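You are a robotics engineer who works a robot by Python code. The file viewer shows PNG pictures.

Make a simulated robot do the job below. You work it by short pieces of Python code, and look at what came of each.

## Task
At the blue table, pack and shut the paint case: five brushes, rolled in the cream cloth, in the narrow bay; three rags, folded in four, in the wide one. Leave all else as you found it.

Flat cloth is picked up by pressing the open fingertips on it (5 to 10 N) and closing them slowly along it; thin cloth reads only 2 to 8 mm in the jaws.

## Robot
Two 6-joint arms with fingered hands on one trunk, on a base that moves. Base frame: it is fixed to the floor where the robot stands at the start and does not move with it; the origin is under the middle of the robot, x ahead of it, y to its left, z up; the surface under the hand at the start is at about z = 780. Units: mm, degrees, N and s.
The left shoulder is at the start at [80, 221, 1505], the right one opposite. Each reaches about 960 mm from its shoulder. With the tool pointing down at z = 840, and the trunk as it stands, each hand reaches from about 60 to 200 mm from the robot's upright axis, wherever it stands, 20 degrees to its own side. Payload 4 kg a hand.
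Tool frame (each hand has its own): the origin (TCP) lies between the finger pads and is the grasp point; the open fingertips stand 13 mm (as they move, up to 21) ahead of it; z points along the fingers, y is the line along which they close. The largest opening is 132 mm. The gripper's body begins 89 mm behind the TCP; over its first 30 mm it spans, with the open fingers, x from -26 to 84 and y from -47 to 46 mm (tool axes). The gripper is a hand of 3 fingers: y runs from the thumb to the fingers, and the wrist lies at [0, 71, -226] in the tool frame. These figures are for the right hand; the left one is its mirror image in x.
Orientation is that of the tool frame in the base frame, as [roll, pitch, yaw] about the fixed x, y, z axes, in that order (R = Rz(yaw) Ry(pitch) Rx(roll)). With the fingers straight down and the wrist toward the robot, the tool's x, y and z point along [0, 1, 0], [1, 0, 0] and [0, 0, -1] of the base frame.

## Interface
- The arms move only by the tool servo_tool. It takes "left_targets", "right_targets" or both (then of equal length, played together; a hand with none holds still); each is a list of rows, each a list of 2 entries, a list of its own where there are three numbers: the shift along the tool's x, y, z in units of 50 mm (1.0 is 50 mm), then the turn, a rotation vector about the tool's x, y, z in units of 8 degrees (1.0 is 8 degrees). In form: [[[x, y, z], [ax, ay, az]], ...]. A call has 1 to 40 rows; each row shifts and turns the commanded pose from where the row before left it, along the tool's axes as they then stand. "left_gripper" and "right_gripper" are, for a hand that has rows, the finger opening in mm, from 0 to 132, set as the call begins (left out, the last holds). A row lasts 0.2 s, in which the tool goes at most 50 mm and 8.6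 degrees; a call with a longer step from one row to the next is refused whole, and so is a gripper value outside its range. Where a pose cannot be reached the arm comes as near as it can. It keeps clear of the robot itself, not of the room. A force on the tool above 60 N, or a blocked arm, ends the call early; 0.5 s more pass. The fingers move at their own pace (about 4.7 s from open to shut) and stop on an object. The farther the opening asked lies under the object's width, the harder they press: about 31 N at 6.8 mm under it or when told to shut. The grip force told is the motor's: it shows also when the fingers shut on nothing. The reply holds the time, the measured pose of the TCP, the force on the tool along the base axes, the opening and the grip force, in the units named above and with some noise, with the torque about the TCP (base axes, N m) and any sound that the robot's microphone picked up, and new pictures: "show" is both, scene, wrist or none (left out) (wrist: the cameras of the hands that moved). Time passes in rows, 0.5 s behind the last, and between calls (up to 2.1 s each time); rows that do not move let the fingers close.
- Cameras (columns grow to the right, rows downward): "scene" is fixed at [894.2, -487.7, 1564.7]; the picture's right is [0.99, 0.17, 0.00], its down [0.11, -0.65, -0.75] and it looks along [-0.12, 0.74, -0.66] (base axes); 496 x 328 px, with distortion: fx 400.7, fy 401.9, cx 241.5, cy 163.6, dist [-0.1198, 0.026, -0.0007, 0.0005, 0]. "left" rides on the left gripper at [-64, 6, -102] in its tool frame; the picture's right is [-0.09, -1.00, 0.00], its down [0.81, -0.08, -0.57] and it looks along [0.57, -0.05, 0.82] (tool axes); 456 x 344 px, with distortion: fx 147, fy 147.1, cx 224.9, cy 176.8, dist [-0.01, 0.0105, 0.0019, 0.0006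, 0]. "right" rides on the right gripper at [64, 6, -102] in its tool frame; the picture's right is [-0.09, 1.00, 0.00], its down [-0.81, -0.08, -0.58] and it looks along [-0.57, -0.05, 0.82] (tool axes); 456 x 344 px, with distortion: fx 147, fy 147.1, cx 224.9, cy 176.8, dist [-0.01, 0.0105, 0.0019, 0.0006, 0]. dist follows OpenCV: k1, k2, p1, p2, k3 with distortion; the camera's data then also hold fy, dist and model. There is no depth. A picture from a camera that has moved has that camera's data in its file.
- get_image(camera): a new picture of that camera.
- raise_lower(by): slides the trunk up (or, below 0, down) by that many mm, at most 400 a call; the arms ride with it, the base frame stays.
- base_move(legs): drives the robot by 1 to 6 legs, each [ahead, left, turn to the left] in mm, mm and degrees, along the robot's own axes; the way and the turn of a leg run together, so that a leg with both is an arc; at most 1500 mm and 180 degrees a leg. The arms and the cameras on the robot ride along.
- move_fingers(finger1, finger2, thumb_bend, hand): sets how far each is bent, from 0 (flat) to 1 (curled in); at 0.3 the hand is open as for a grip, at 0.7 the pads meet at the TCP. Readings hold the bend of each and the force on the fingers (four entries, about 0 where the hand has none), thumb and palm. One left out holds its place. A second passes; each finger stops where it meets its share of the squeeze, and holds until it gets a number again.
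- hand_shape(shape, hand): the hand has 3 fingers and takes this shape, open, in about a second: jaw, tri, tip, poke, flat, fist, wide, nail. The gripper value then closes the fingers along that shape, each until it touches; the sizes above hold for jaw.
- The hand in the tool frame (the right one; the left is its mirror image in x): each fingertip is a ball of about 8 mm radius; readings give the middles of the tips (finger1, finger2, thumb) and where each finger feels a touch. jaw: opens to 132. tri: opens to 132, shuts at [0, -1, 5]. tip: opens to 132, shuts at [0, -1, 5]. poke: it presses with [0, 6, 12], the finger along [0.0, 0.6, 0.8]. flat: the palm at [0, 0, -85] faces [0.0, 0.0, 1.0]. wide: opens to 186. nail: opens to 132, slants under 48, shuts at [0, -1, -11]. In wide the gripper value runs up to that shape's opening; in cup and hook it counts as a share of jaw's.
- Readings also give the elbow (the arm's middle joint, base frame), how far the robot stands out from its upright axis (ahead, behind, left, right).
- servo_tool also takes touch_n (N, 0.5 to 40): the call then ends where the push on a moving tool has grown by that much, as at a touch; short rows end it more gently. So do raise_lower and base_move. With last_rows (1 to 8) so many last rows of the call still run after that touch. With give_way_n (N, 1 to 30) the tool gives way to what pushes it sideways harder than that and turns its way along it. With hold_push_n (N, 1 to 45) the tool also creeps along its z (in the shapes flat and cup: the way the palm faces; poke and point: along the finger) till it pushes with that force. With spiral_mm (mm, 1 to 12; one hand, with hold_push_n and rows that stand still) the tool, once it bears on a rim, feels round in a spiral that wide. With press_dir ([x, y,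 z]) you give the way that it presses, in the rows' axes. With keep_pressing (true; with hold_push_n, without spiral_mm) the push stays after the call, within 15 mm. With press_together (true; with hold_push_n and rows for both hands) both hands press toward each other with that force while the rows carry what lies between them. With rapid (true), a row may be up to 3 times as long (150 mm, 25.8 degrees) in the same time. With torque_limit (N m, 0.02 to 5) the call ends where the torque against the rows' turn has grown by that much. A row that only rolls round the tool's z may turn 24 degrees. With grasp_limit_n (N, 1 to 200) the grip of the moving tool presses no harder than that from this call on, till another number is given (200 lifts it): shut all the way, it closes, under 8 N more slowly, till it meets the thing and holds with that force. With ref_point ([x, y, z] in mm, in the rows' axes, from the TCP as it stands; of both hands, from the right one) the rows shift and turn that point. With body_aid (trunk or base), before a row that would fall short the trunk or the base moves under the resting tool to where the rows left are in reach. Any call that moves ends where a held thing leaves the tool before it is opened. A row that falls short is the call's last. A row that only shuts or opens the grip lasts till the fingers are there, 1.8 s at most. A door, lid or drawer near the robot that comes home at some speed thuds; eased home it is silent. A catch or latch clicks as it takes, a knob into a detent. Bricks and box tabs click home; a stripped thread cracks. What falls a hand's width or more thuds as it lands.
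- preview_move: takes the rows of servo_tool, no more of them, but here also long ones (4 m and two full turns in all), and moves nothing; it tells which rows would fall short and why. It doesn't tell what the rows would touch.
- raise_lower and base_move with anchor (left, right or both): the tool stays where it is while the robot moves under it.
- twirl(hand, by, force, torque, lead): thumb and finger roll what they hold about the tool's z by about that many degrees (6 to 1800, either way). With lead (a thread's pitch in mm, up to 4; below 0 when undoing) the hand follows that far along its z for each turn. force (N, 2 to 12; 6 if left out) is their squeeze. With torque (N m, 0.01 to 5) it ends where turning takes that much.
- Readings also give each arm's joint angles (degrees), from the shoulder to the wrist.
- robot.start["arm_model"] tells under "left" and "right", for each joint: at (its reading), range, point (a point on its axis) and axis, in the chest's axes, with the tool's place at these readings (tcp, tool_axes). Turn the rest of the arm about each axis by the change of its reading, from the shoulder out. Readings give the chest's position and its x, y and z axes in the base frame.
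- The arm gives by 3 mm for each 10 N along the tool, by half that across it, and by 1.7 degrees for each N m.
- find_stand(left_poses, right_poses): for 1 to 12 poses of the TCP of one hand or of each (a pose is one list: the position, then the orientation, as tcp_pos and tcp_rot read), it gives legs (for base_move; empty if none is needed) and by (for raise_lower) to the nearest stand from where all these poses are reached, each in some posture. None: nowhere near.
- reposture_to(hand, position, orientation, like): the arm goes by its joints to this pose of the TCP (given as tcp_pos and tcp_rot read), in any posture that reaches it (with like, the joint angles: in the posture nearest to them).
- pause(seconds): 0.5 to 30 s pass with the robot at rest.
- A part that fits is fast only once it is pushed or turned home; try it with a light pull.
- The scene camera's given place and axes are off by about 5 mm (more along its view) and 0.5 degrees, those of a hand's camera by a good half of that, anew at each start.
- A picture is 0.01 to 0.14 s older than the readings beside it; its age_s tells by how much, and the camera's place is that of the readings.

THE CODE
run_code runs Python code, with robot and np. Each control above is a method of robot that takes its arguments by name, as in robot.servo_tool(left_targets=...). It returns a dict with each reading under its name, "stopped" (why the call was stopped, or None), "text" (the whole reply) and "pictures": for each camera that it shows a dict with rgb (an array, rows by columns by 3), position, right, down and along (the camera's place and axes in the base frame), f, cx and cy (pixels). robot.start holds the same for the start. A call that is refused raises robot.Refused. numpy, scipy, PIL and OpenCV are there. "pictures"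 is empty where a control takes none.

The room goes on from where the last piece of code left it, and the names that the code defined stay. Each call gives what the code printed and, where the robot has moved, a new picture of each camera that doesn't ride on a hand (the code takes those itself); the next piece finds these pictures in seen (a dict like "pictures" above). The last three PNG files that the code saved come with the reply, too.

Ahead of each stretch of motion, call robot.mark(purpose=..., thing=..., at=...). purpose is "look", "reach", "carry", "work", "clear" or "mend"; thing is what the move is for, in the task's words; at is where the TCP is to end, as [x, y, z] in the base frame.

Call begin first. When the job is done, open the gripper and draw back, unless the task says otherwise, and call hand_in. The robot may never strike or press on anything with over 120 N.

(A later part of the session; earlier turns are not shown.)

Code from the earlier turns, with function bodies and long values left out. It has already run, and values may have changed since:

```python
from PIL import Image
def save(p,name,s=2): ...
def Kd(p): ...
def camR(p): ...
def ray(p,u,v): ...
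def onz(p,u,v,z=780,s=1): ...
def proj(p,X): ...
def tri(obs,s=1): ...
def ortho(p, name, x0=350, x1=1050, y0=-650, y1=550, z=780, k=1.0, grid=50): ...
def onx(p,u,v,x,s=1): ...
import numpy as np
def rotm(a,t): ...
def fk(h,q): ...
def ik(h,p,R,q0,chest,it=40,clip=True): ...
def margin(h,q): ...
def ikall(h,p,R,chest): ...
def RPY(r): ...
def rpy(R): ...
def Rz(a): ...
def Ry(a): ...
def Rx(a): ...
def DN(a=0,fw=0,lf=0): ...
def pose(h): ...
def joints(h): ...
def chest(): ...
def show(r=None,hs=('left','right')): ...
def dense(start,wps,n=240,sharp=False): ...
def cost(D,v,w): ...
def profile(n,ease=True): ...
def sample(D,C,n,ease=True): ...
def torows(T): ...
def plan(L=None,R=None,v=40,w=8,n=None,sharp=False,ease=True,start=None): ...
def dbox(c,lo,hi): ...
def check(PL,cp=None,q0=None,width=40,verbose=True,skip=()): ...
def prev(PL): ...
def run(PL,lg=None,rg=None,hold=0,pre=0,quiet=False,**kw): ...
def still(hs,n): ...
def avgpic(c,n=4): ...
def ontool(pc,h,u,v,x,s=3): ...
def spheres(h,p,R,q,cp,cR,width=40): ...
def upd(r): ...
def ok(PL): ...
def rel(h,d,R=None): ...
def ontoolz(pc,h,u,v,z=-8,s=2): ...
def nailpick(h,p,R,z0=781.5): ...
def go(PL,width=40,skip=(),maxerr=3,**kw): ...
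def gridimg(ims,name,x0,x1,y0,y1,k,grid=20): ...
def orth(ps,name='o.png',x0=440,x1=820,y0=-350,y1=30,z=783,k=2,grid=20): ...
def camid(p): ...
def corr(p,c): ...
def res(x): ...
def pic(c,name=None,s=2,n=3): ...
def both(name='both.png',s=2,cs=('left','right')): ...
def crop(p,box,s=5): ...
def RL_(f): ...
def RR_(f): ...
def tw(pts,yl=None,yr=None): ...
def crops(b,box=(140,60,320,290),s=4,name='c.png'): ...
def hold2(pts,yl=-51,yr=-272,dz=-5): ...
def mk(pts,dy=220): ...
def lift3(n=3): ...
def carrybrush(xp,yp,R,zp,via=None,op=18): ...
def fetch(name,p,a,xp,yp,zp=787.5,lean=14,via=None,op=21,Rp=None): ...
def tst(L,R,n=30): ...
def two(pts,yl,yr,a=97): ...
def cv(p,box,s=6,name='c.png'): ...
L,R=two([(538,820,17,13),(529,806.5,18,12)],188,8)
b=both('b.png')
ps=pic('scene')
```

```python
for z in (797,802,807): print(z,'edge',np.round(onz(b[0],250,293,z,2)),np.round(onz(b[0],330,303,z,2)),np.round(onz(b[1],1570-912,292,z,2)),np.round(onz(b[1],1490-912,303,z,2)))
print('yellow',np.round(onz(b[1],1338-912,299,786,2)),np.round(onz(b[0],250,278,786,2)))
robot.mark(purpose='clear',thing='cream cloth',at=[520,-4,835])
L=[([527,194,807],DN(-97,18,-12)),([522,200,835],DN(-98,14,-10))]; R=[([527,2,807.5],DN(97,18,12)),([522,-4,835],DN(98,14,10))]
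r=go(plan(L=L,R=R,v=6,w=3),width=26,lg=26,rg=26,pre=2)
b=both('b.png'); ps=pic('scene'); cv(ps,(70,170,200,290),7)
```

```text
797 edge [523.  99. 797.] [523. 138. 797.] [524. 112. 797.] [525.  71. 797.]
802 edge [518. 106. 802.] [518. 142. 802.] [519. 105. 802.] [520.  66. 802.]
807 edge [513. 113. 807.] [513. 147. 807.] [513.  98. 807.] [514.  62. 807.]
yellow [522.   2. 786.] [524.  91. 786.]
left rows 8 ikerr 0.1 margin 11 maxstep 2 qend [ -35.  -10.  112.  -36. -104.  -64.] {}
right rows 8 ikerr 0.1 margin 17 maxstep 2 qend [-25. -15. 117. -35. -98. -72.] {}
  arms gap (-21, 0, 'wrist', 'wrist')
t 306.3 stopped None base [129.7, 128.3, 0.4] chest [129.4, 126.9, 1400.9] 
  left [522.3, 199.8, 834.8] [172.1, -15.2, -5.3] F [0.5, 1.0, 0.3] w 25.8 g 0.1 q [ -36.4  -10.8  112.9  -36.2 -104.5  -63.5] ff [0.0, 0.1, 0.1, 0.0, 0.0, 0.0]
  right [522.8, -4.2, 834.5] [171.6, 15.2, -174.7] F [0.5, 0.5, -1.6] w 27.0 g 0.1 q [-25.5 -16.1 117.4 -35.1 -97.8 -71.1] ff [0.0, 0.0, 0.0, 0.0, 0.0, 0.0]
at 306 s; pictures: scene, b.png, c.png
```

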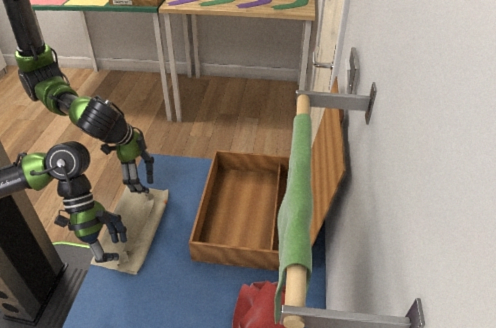

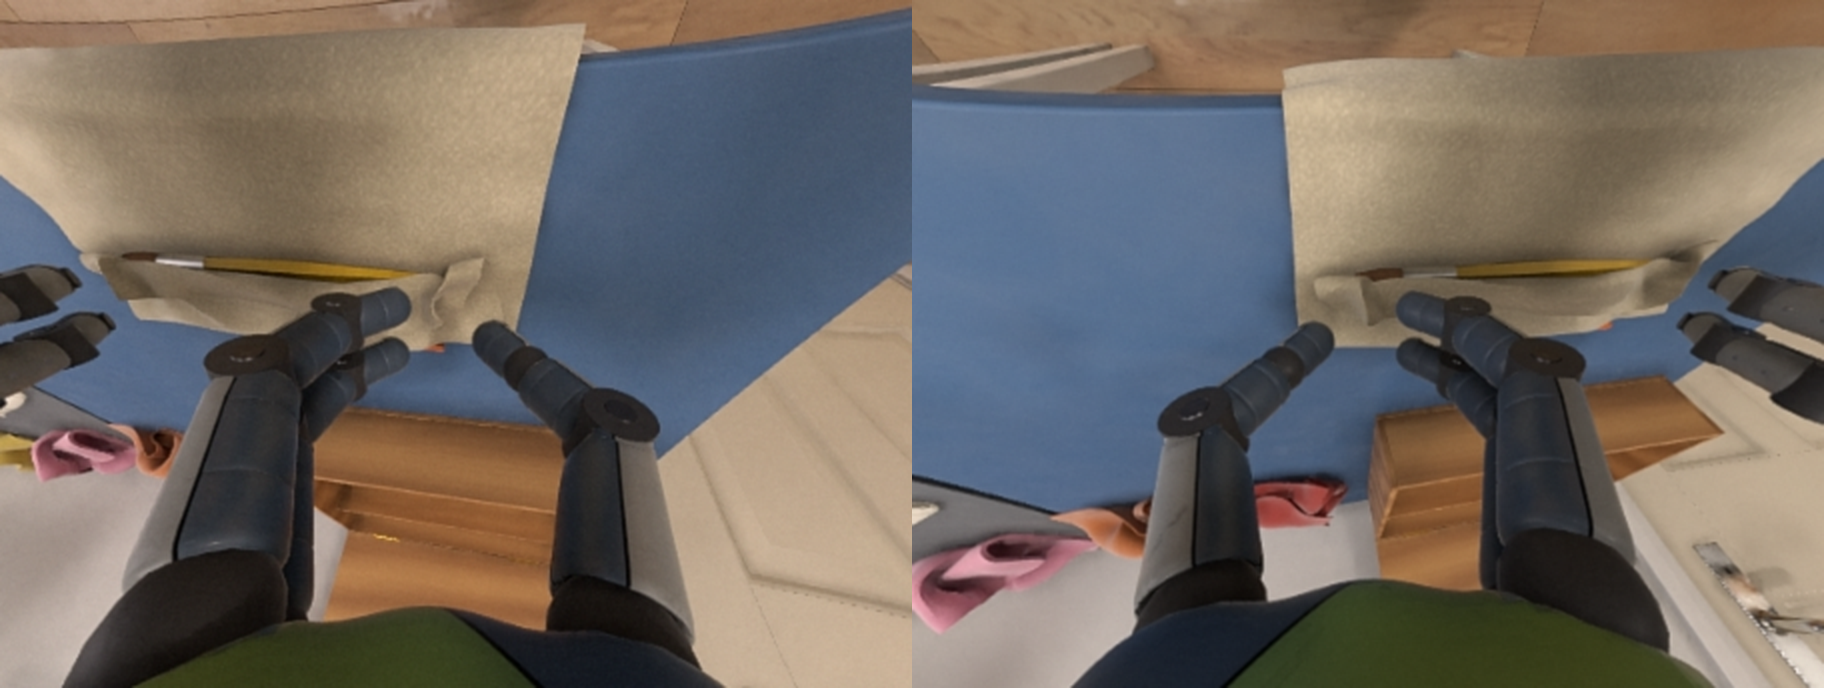

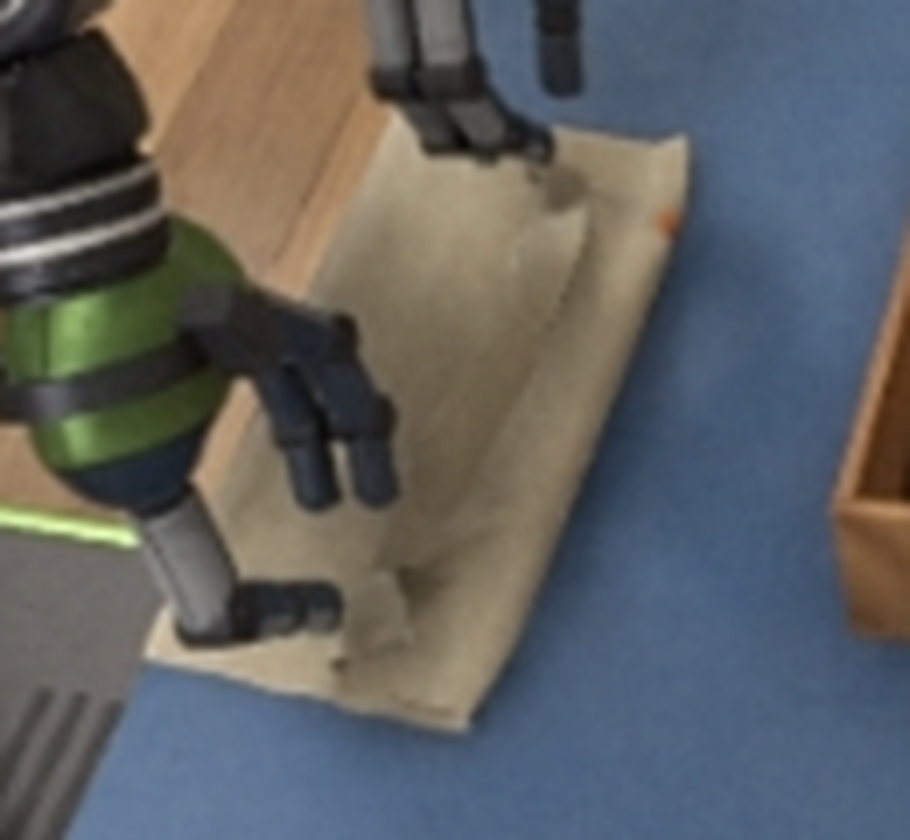

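```python
orth([b[0],b[1],ps],name='o.png',x0=410,x1=630,y0=-60,y1=260,z=792,k=2)
ims=[np.array(Image.fromarray(b[0]['rgb'][105:190,30:280]).resize((1750,595),Image.LANCZOS)),np.array(Image.fromarray(b[1]['rgb'][105:190,170:420]).resize((1750,595),Image.LANCZOS))]
Image.fromarray(np.vstack(ims)).save('c.png')
```

```text
at 306 s; pictures: o.png, c.png
```

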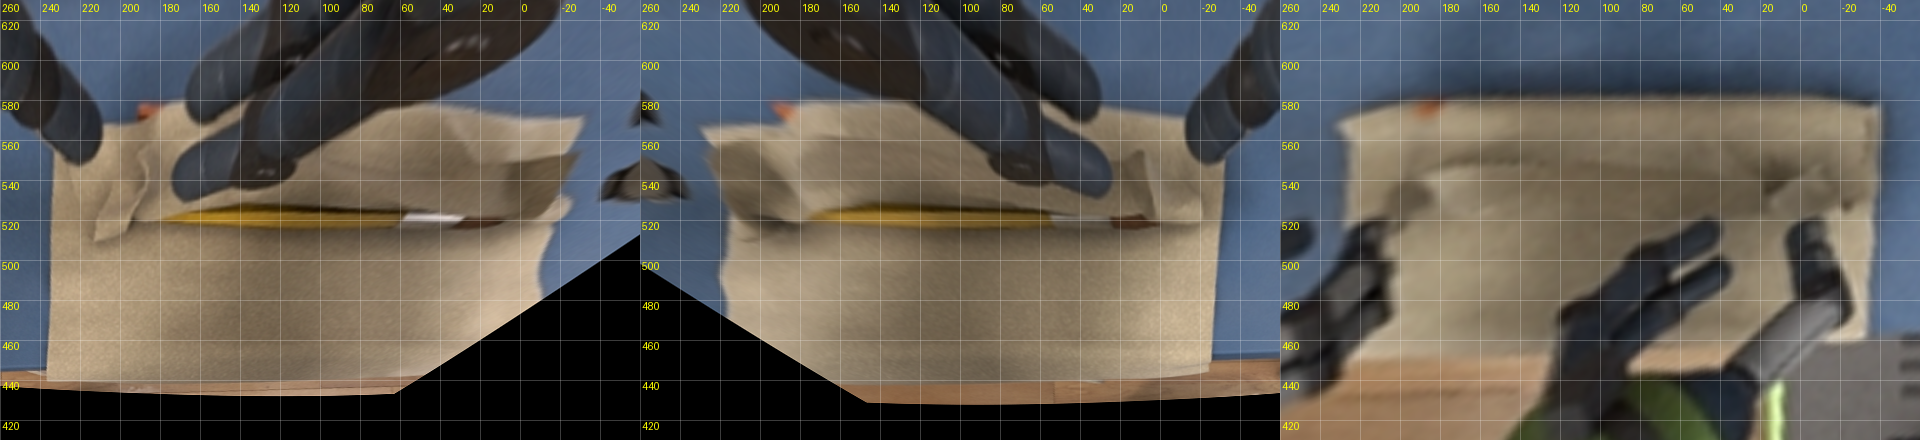

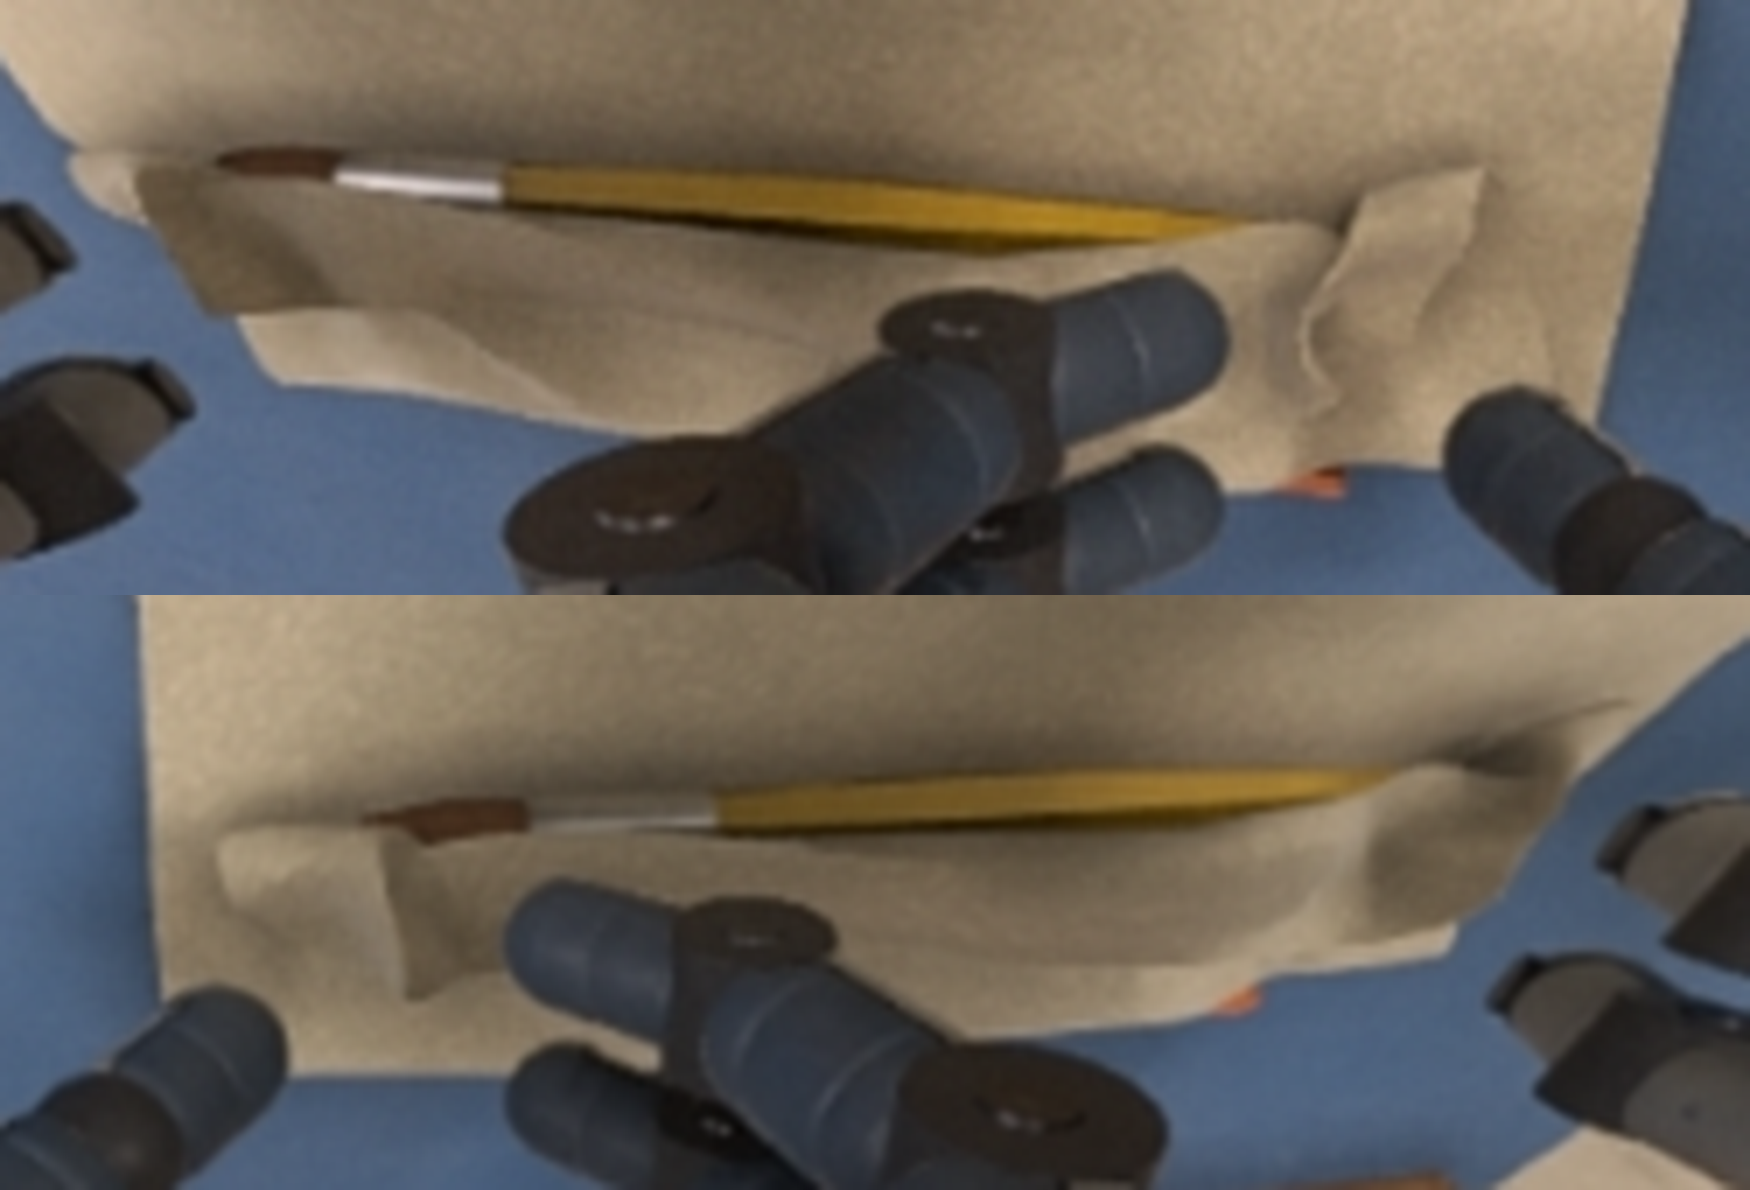

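View /workdir/runs/start0/o.png

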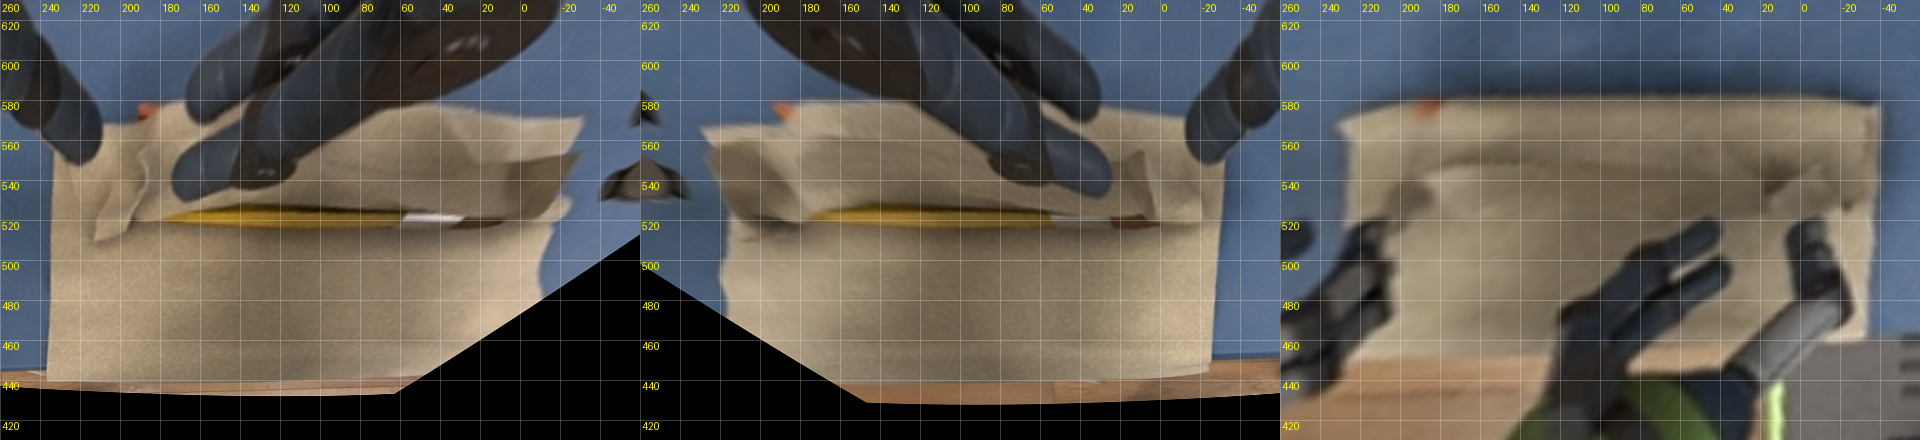

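```python
def T(l,r_): return tri([(b[0],30+l[0]/7,105+l[1]/7),(b[1],170+r_[0]/7,105+(r_[1]-595)/7)],1)
print('R corner tip',T((212,316),(410,1000)))
print('R pleat front',T((138,175),(382,845)))
print('R outer front',T((72,160),(220,850)))
print('L pleat',T((1305,330),(1368,870)))
print('L corner',T((1482,168),(1628,703)))
print('L front',T((1310,225),(1430,765)))
print('front mid',T((985,256),(1180,828)))
print('orange tip',T((1345,485),(1258,998)))
print('near L corner',tri([(b[0],585,23)],2) if False else [np.round(onz(b[0],585,23,z,2)) for z in (770,755,740,725)])
print('near R corner',[np.round(onz(b[1],1284-912,70,z,2)) for z in (770,755,740,725)])
cv(ps,(100,180,180,285),12)
```

```text
R corner tip (array([538.6,   5.5, 808.9]), [0.3, 0.3])
R pleat front (array([518.8,   2.2, 798.3]), [0.1, 0.1])
R outer front (array([521.9, -20.3, 791.9]), [0.4, 0.4])
L pleat (array([539.8, 187.6, 793.2]), [0.9, 0.9])
L corner (array([511.3, 213.4, 790.2]), [0.1, 0.1])
L front (array([522.7, 188.9, 788.3]), [0.2, 0.2])
front mid (array([527.7, 139.3, 794.2]), [0.1, 0.1])
orange tip (array([574.3, 192.1, 792.9]), [0.0, 0.0])
near L corner [array([440., 240., 770.]), array([440., 242., 755.]), array([441., 244., 740.]), array([441., 246., 725.])]
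near R corner [array([447., -24., 770.]), array([448., -25., 755.]), array([450., -25., 740.]), array([451., -25., 725.])]
at 306 s; pictures: c.png
```

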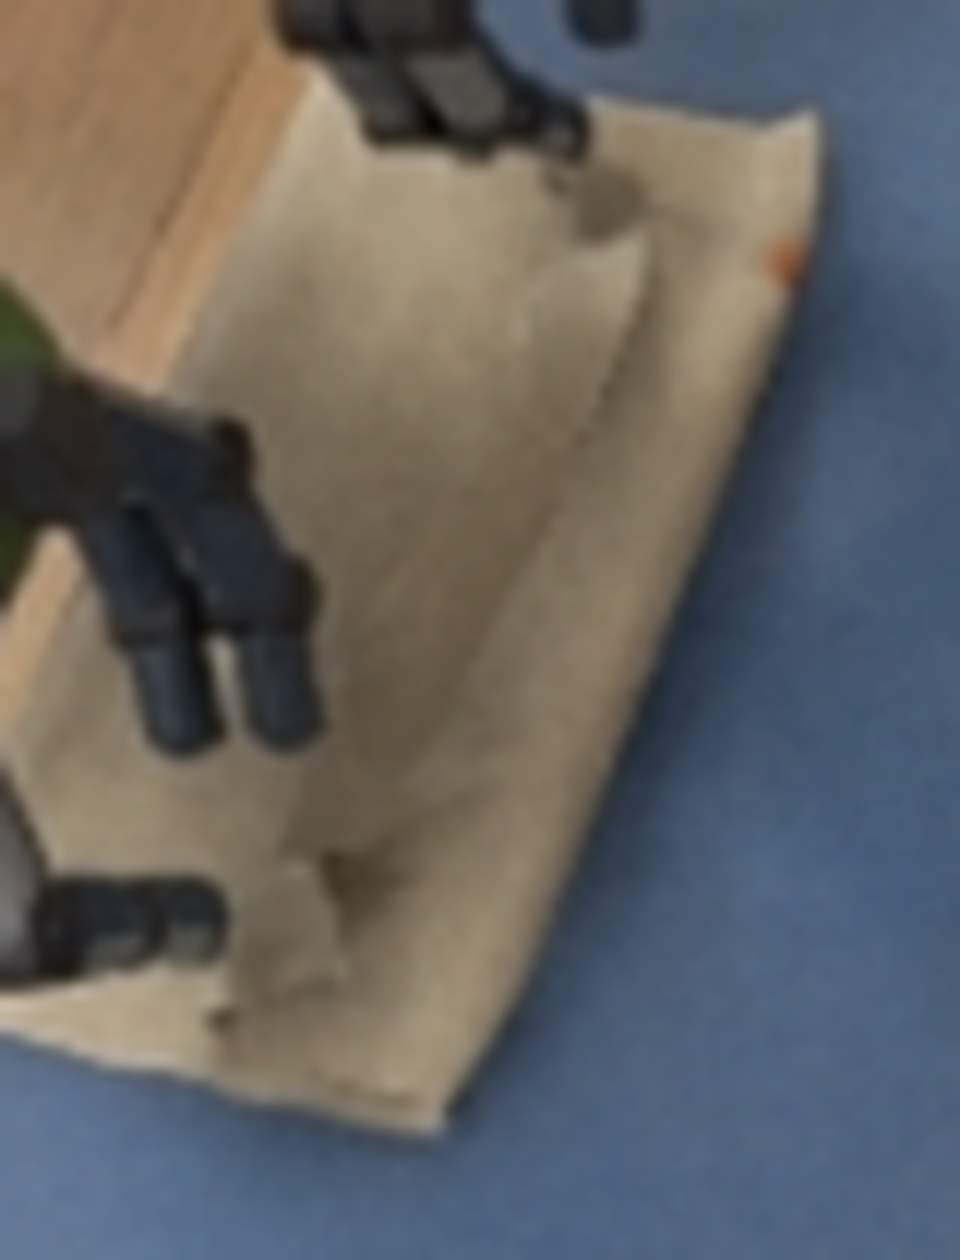

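```python
robot.mark(purpose='reach',thing='cream cloth, margins',at=[557,-18,796])
r=robot.raise_lower(by=100,anchor='both'); upd(r); print(r['stopped'],r['chest position'],pose('left')[0],pose('right')[0])
RL,RR=DN(-97,3,-4),DN(97,3,4)
r=go(plan(L=[([550,212,825],RL),([557,213,803],RL)],R=[([550,-17,825],RR),([557,-18,803],RR)],v=10,w=3),width=10,lg=6,rg=6,quiet=True)
r=run(plan(L=[([557,213,790],RL)],R=[([557,-18,790],RR)],v=3,ease=False),touch_n=3)
robot.mark(purpose='work',thing='cream cloth, slide forward',at=[619,-16.5,796])
pL,_=pose('left'); pR,_=pose('right')
PL=plan(L=[(pL+[63,1.5,0],RL)],R=[(pR+[63,1.5,0],RR)],v=9)
r=go(PL,width=6,pre=2,hold_push_n=4)
b=both('b.png'); ps=pic('scene'); cv(ps,(70,170,210,290),7)
```

```text
None [129.5, 127.0, 1501.0] [522.4 199.3 834.7] [522.7  -4.1 834. ]
left rows 9 ikerr 0.3 margin 19 maxstep 3 qend [-30.   2.  78. -34. -93. -64.] {}
right rows 9 ikerr 0.3 margin 24 maxstep 3 qend [-21.  -2.  83. -36. -88. -71.] {}
  arms gap (-30, 6, 'wrist', 'wrist')
t 312.2 stopped stopped in row 5 (right hand): the force on the tool changed by as much as was asked; the commanded pose now lies on the row's line, as far along as the tool got base [129.7, 128.3, 0.4] chest [130.7, 127.0, 1500.8] 
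  left [557.4, 212.8, 796.2] [176.2, -3.3, -7.0] F [0.2, 1.1, 2.8] w 6.4 g 0.1 q [-30.3   2.   77.3 -34.3 -91.9 -63.2] ff [0.0, 0.0, 0.0, 0.0, 0.1, 0.1]
  right [557.5, -18.1, 796.2] [176.7, 3.4, -173.3] F [0.1, 0.2, 0.2] w 5.8 g 0.1 q [-21.5  -2.5  82.2 -36.1 -87.9 -69.6] ff [0.1, 0.0, 0.1, 0.0, 0.0, 0.0]
left rows 9 ikerr 0.1 margin 24 maxstep 2 qend [-26.  12.  64. -35. -87. -65.] {}
right rows 9 ikerr 0.1 margin 27 maxstep 2 qend [-18.   8.  70. -36. -84. -71.] {}
  arms gap (-29, 0, 'wrist', 'wrist')
t 315.1 stopped None base [129.7, 128.3, 0.4] chest [130.3, 127.1, 1500.9] 
  left [619.5, 214.7, 796.4] [176.8, -3.5, -7.0] F [-0.4, 0.7, 2.1] w 6.4 g 0.1 q [-26.3  11.1  65.8 -35.7 -87.9 -64.9] ff [0.1, 0.0, 0.0, 0.1, 0.1, 0.0]
  right [619.4, -15.9, 796.4] [176.3, 3.3, -173.4] F [-1.2, 0.9, 2.9] w 5.8 g 0.1 q [-18.3   7.   71.3 -36.3 -84.9 -71.3] ff [0.0, 0.0, 0.0, 0.1, 0.1, 0.1]
at 315 s; pictures: scene, b.png, c.png
```

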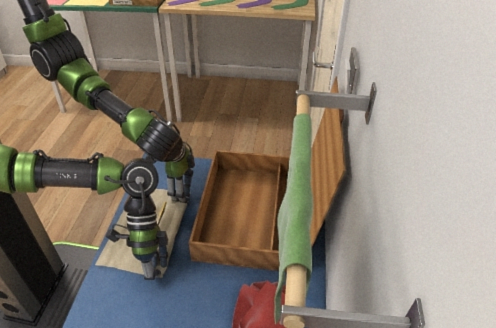

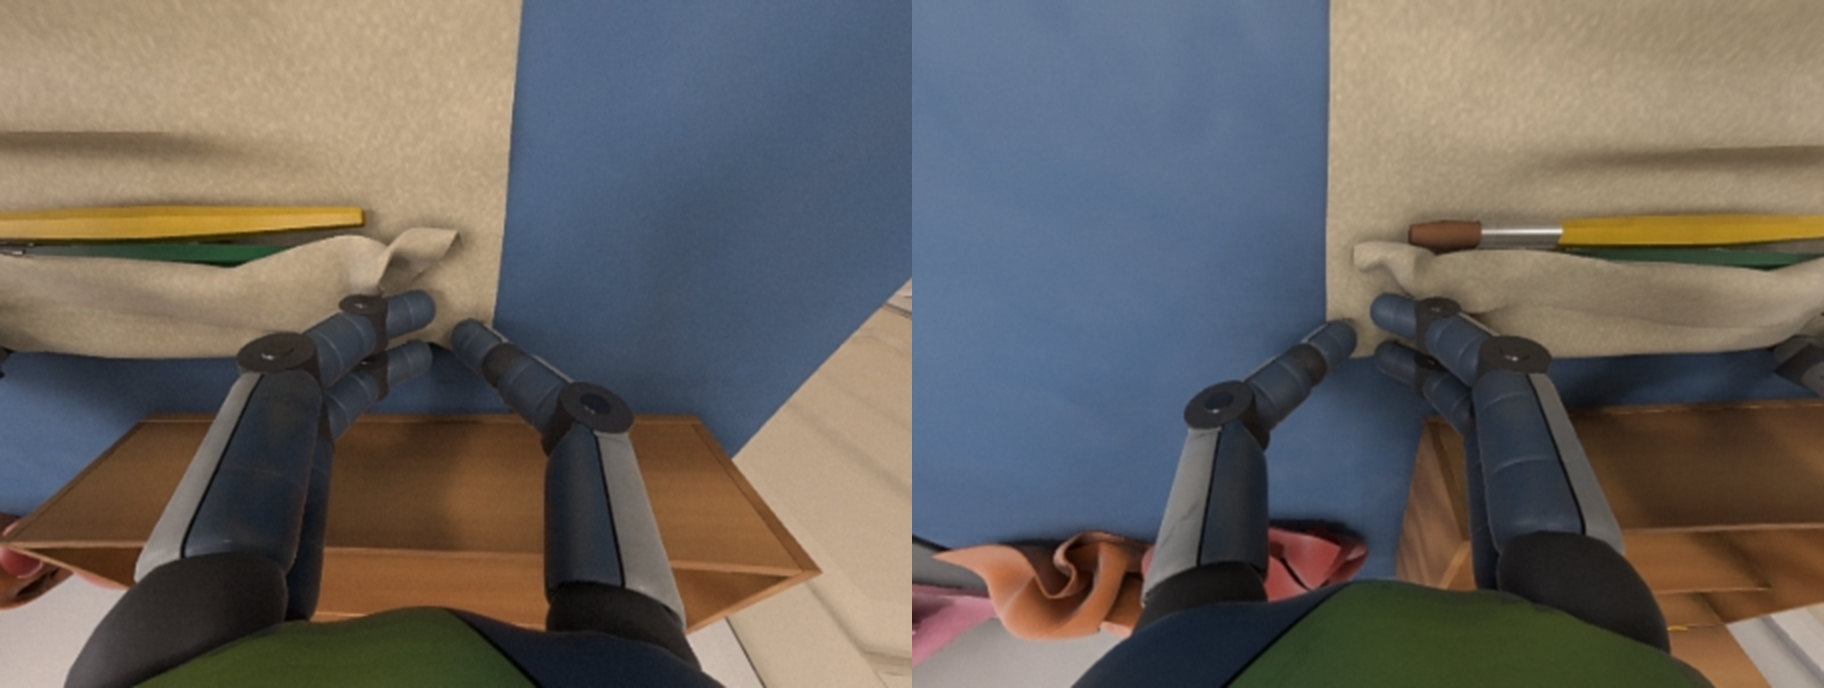

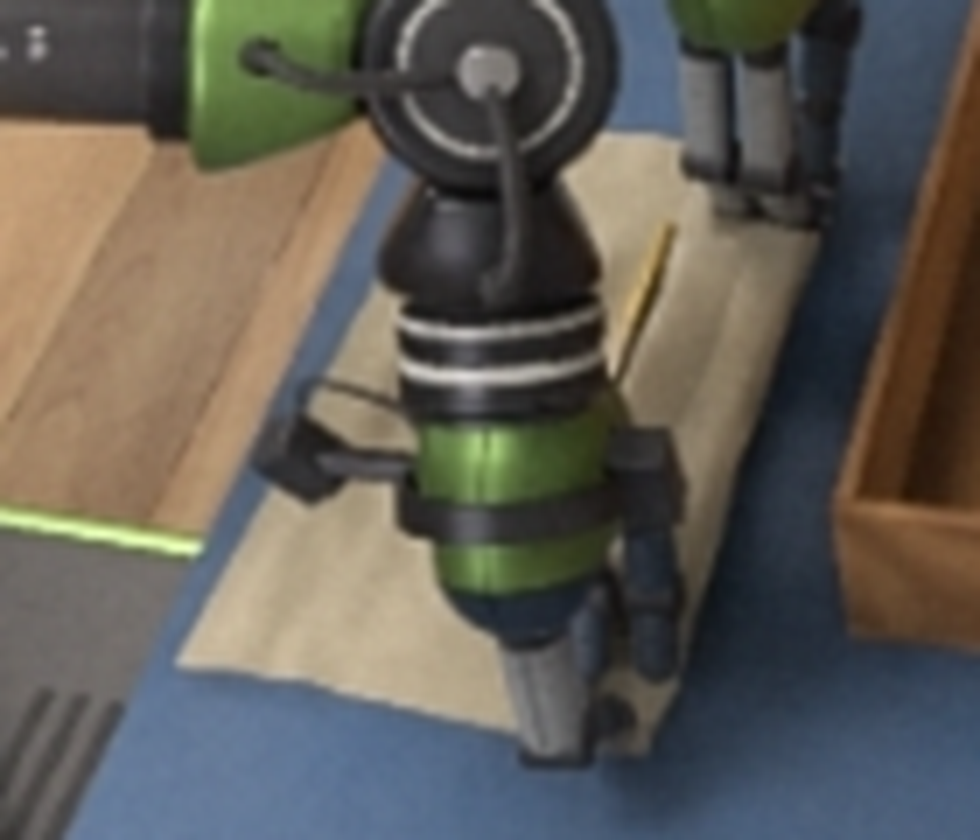

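```python
print('near R corner',np.round(onz(ps,95.7,265,782)),'near L edge',np.round(onz(ps,70+390/7,170+290/7,782)))
print('yellow',np.round(onz(b[0],363,216,786,2)),np.round(onz(b[1],1410-912,235,786,2)))
print('green',np.round(onz(b[0],200,254,786,2)),np.round(onz(b[1],1660-912,256,786,2)))
print('flap front',np.round(onz(b[0],220,267,793,2)),np.round(onz(b[0],340,236,790,2)),np.round(onz(b[1],1520-912,251,792,2)))
print('far side',np.round(onz(b[0],150,358,790,2)),np.round(onz(b[1],1650-912,356,790,2)))
orth([b[0],b[1],ps],name='o.png',x0=440,x1=680,y0=-60,y1=260,z=790,k=2)
```

```text
near R corner [471. -28. 782.] near L edge [480. 142. 782.]
yellow [574. 190. 786.] [578.   2. 786.]
green [586. 124. 786.] [586. 106. 786.]
flap front [589. 135. 793.] [580. 182. 790.] [582.  43. 792.]
far side [635.  73. 790.] [635. 132. 790.]
at 315 s; pictures: o.png
```

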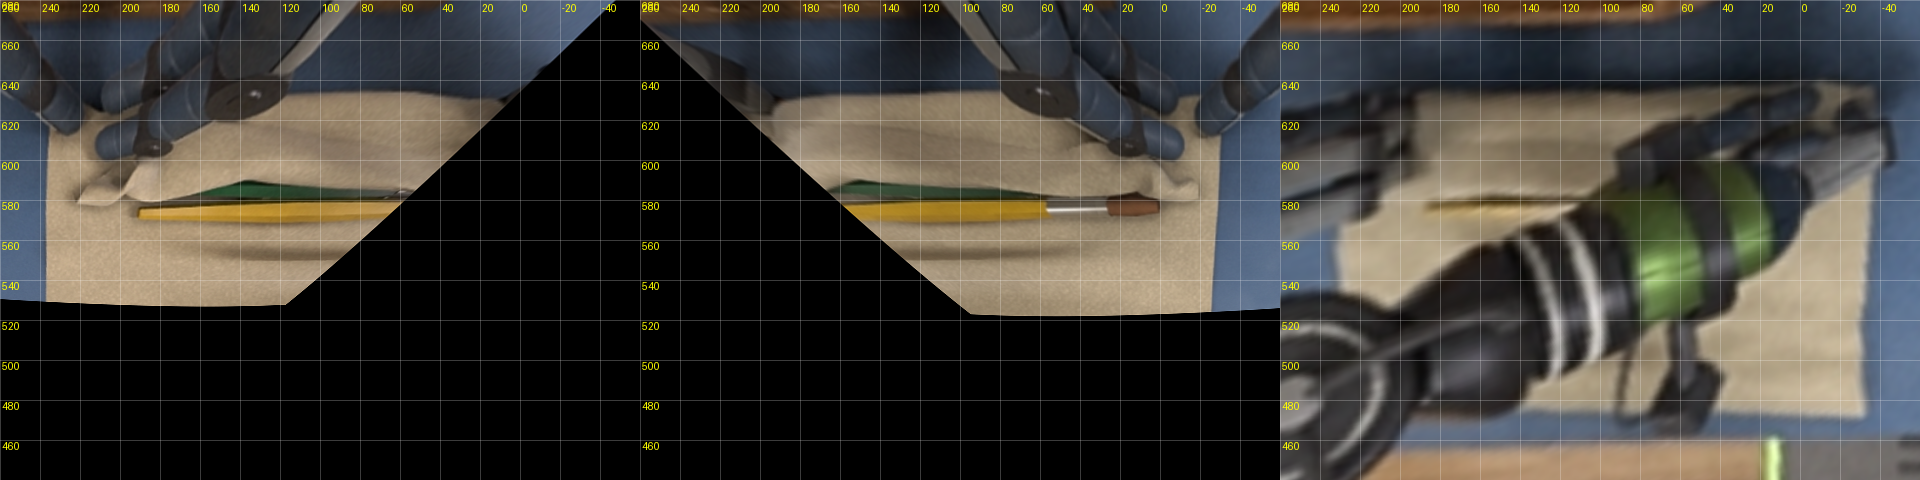

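```python
robot.mark(purpose='work',thing='cream cloth, stroke the flap down over the brushes',at=[548,18,804])
t=17
def W(pts,s): return [([x,y,z],DN(-97*s,fw,-tt*s)) for x,y,z,fw,tt in pts]
L=W([(622,208,815,3,8),(624,178,819,3,15),(620,164,810,3,t),(575,164,809,3,t),(560,164,805,3,t),(546,166,804,3,t),(525,185,828,3,12)],1)
R=W([(622,-10,822,3,8),(626,10,824,3,15),(620,17,810.5,3,t),(575,17,810,3,t),(560,17,805,3,t),(546,16,804,3,t),(525,4,828,3,12)],-1)
r=go(plan(L=L,R=R,v=9,w=4),width=6)
b=both('b.png'); ps=pic('scene'); cv(ps,(70,170,210,290),7)
```

```text
left rows 23 ikerr 0.3 margin 20 maxstep 2 qend [-32.  -4.  89. -27. -95. -64.] {}
right rows 23 ikerr 0.2 margin 25 maxstep 3 qend [-21.  -8.  94. -28. -90. -72.] {}
  arms gap (-30, 0, 'wrist', 'wrist')
t 320.2 stopped None base [129.7, 128.3, 0.4] chest [130.0, 127.0, 1500.9] 
  left [524.8, 184.9, 827.4] [168.1, -4.3, -5.8] F [0.7, 0.6, 0.0] w 8.1 g 0.1 q [-32.2  -4.1  90.1 -27.  -94.9 -63.1] ff [0.0, 0.1, 0.0, 0.0, 0.0, 0.0]
  right [525.7, 3.3, 827.2] [168.3, 4.7, -173.7] F [0.2, 0.9, -1.1] w 5.8 g 0.0 q [-21.5  -9.2  95.  -28.5 -89.6 -72.1] ff [0.0, 0.0, 0.1, 0.0, 0.0, 0.0]
at 320 s; pictures: scene, b.png, c.png
```

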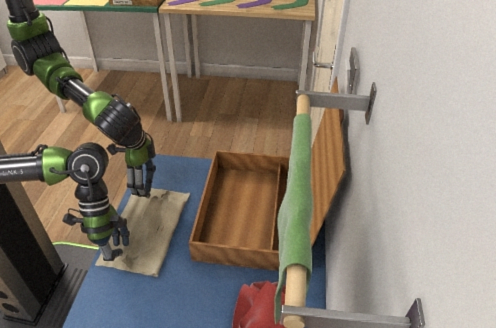

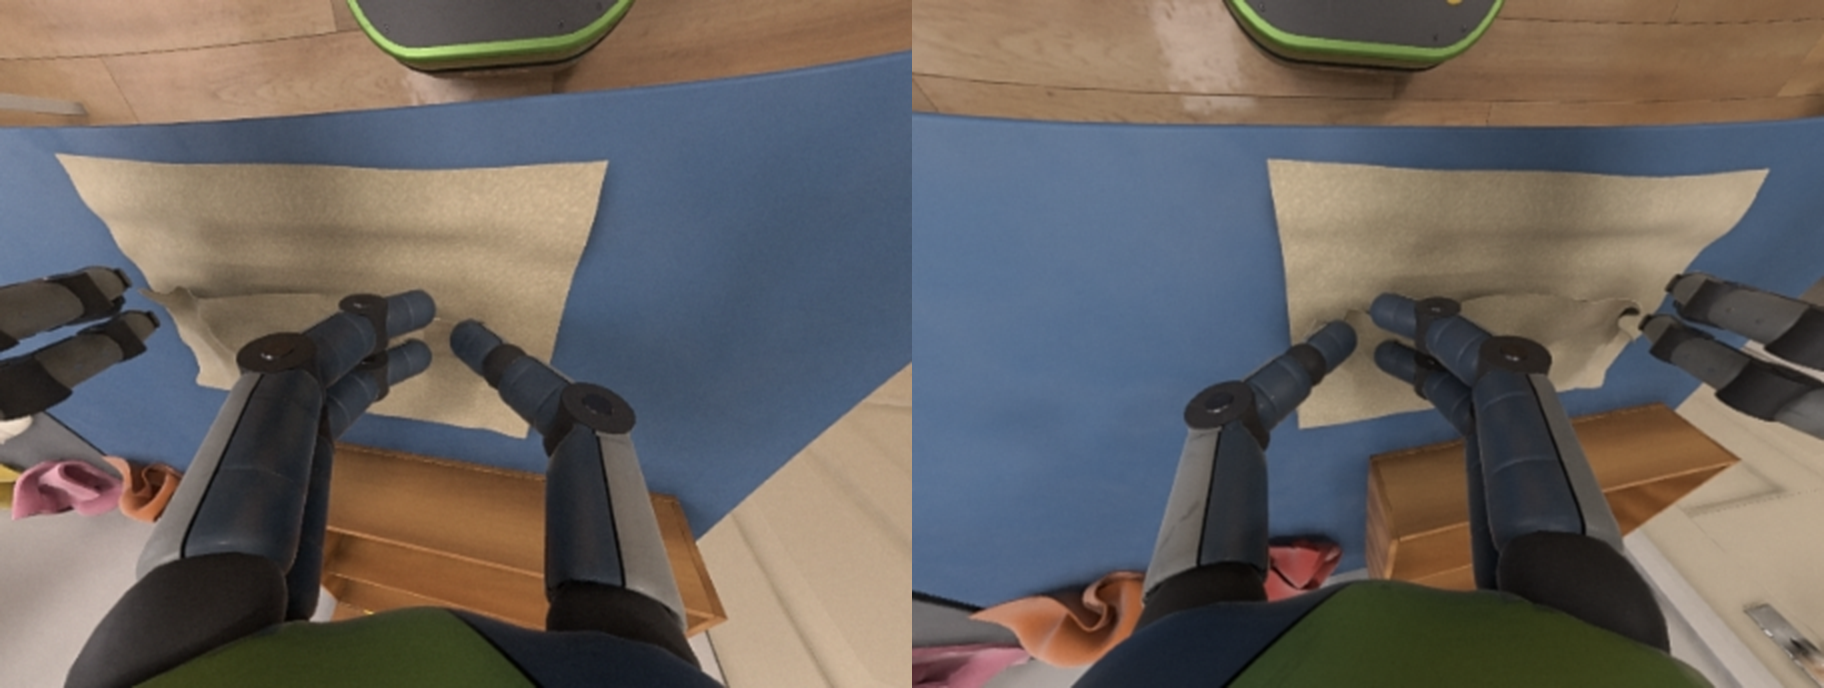

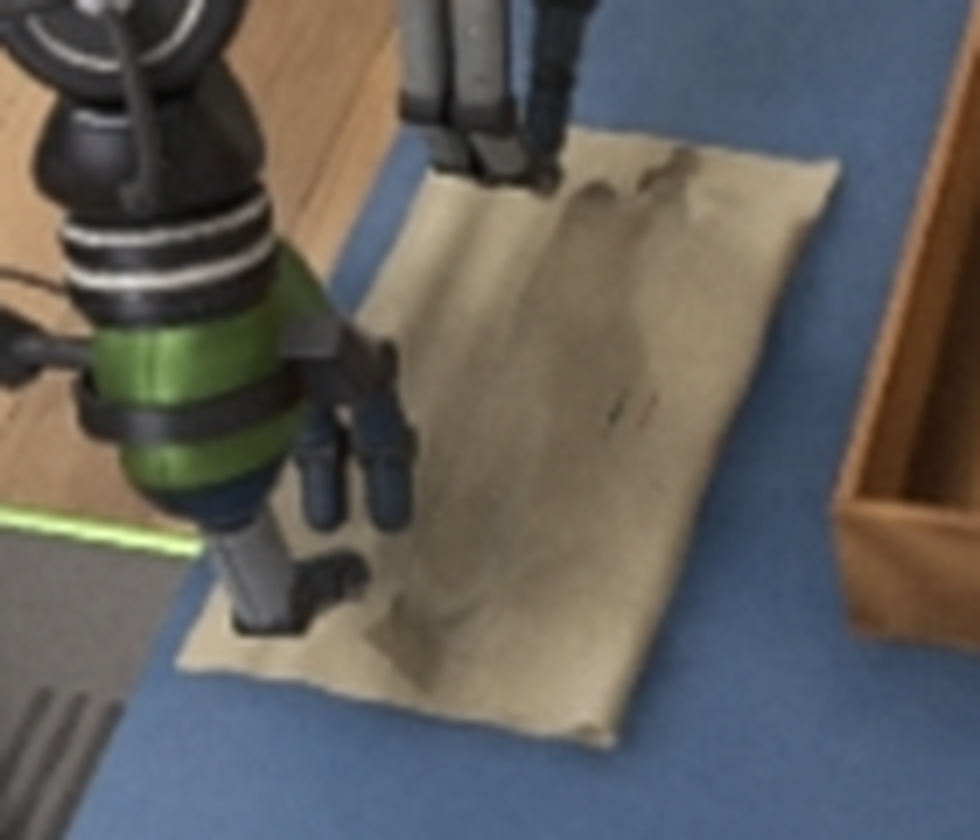

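```python
orth([b[0],b[1],ps],name='o.png',x0=440,x1=680,y0=-60,y1=260,z=784,k=2)
ims=[np.array(Image.fromarray(b[0]['rgb'][65:225,20:320]).resize((1800,960),Image.LANCZOS)),np.array(Image.fromarray(b[1]['rgb'][65:225,150:450]).resize((1800,960),Image.LANCZOS))]
Image.fromarray(np.vstack(ims)).save('c.png')
```

```text
at 320 s; pictures: o.png, c.png
```

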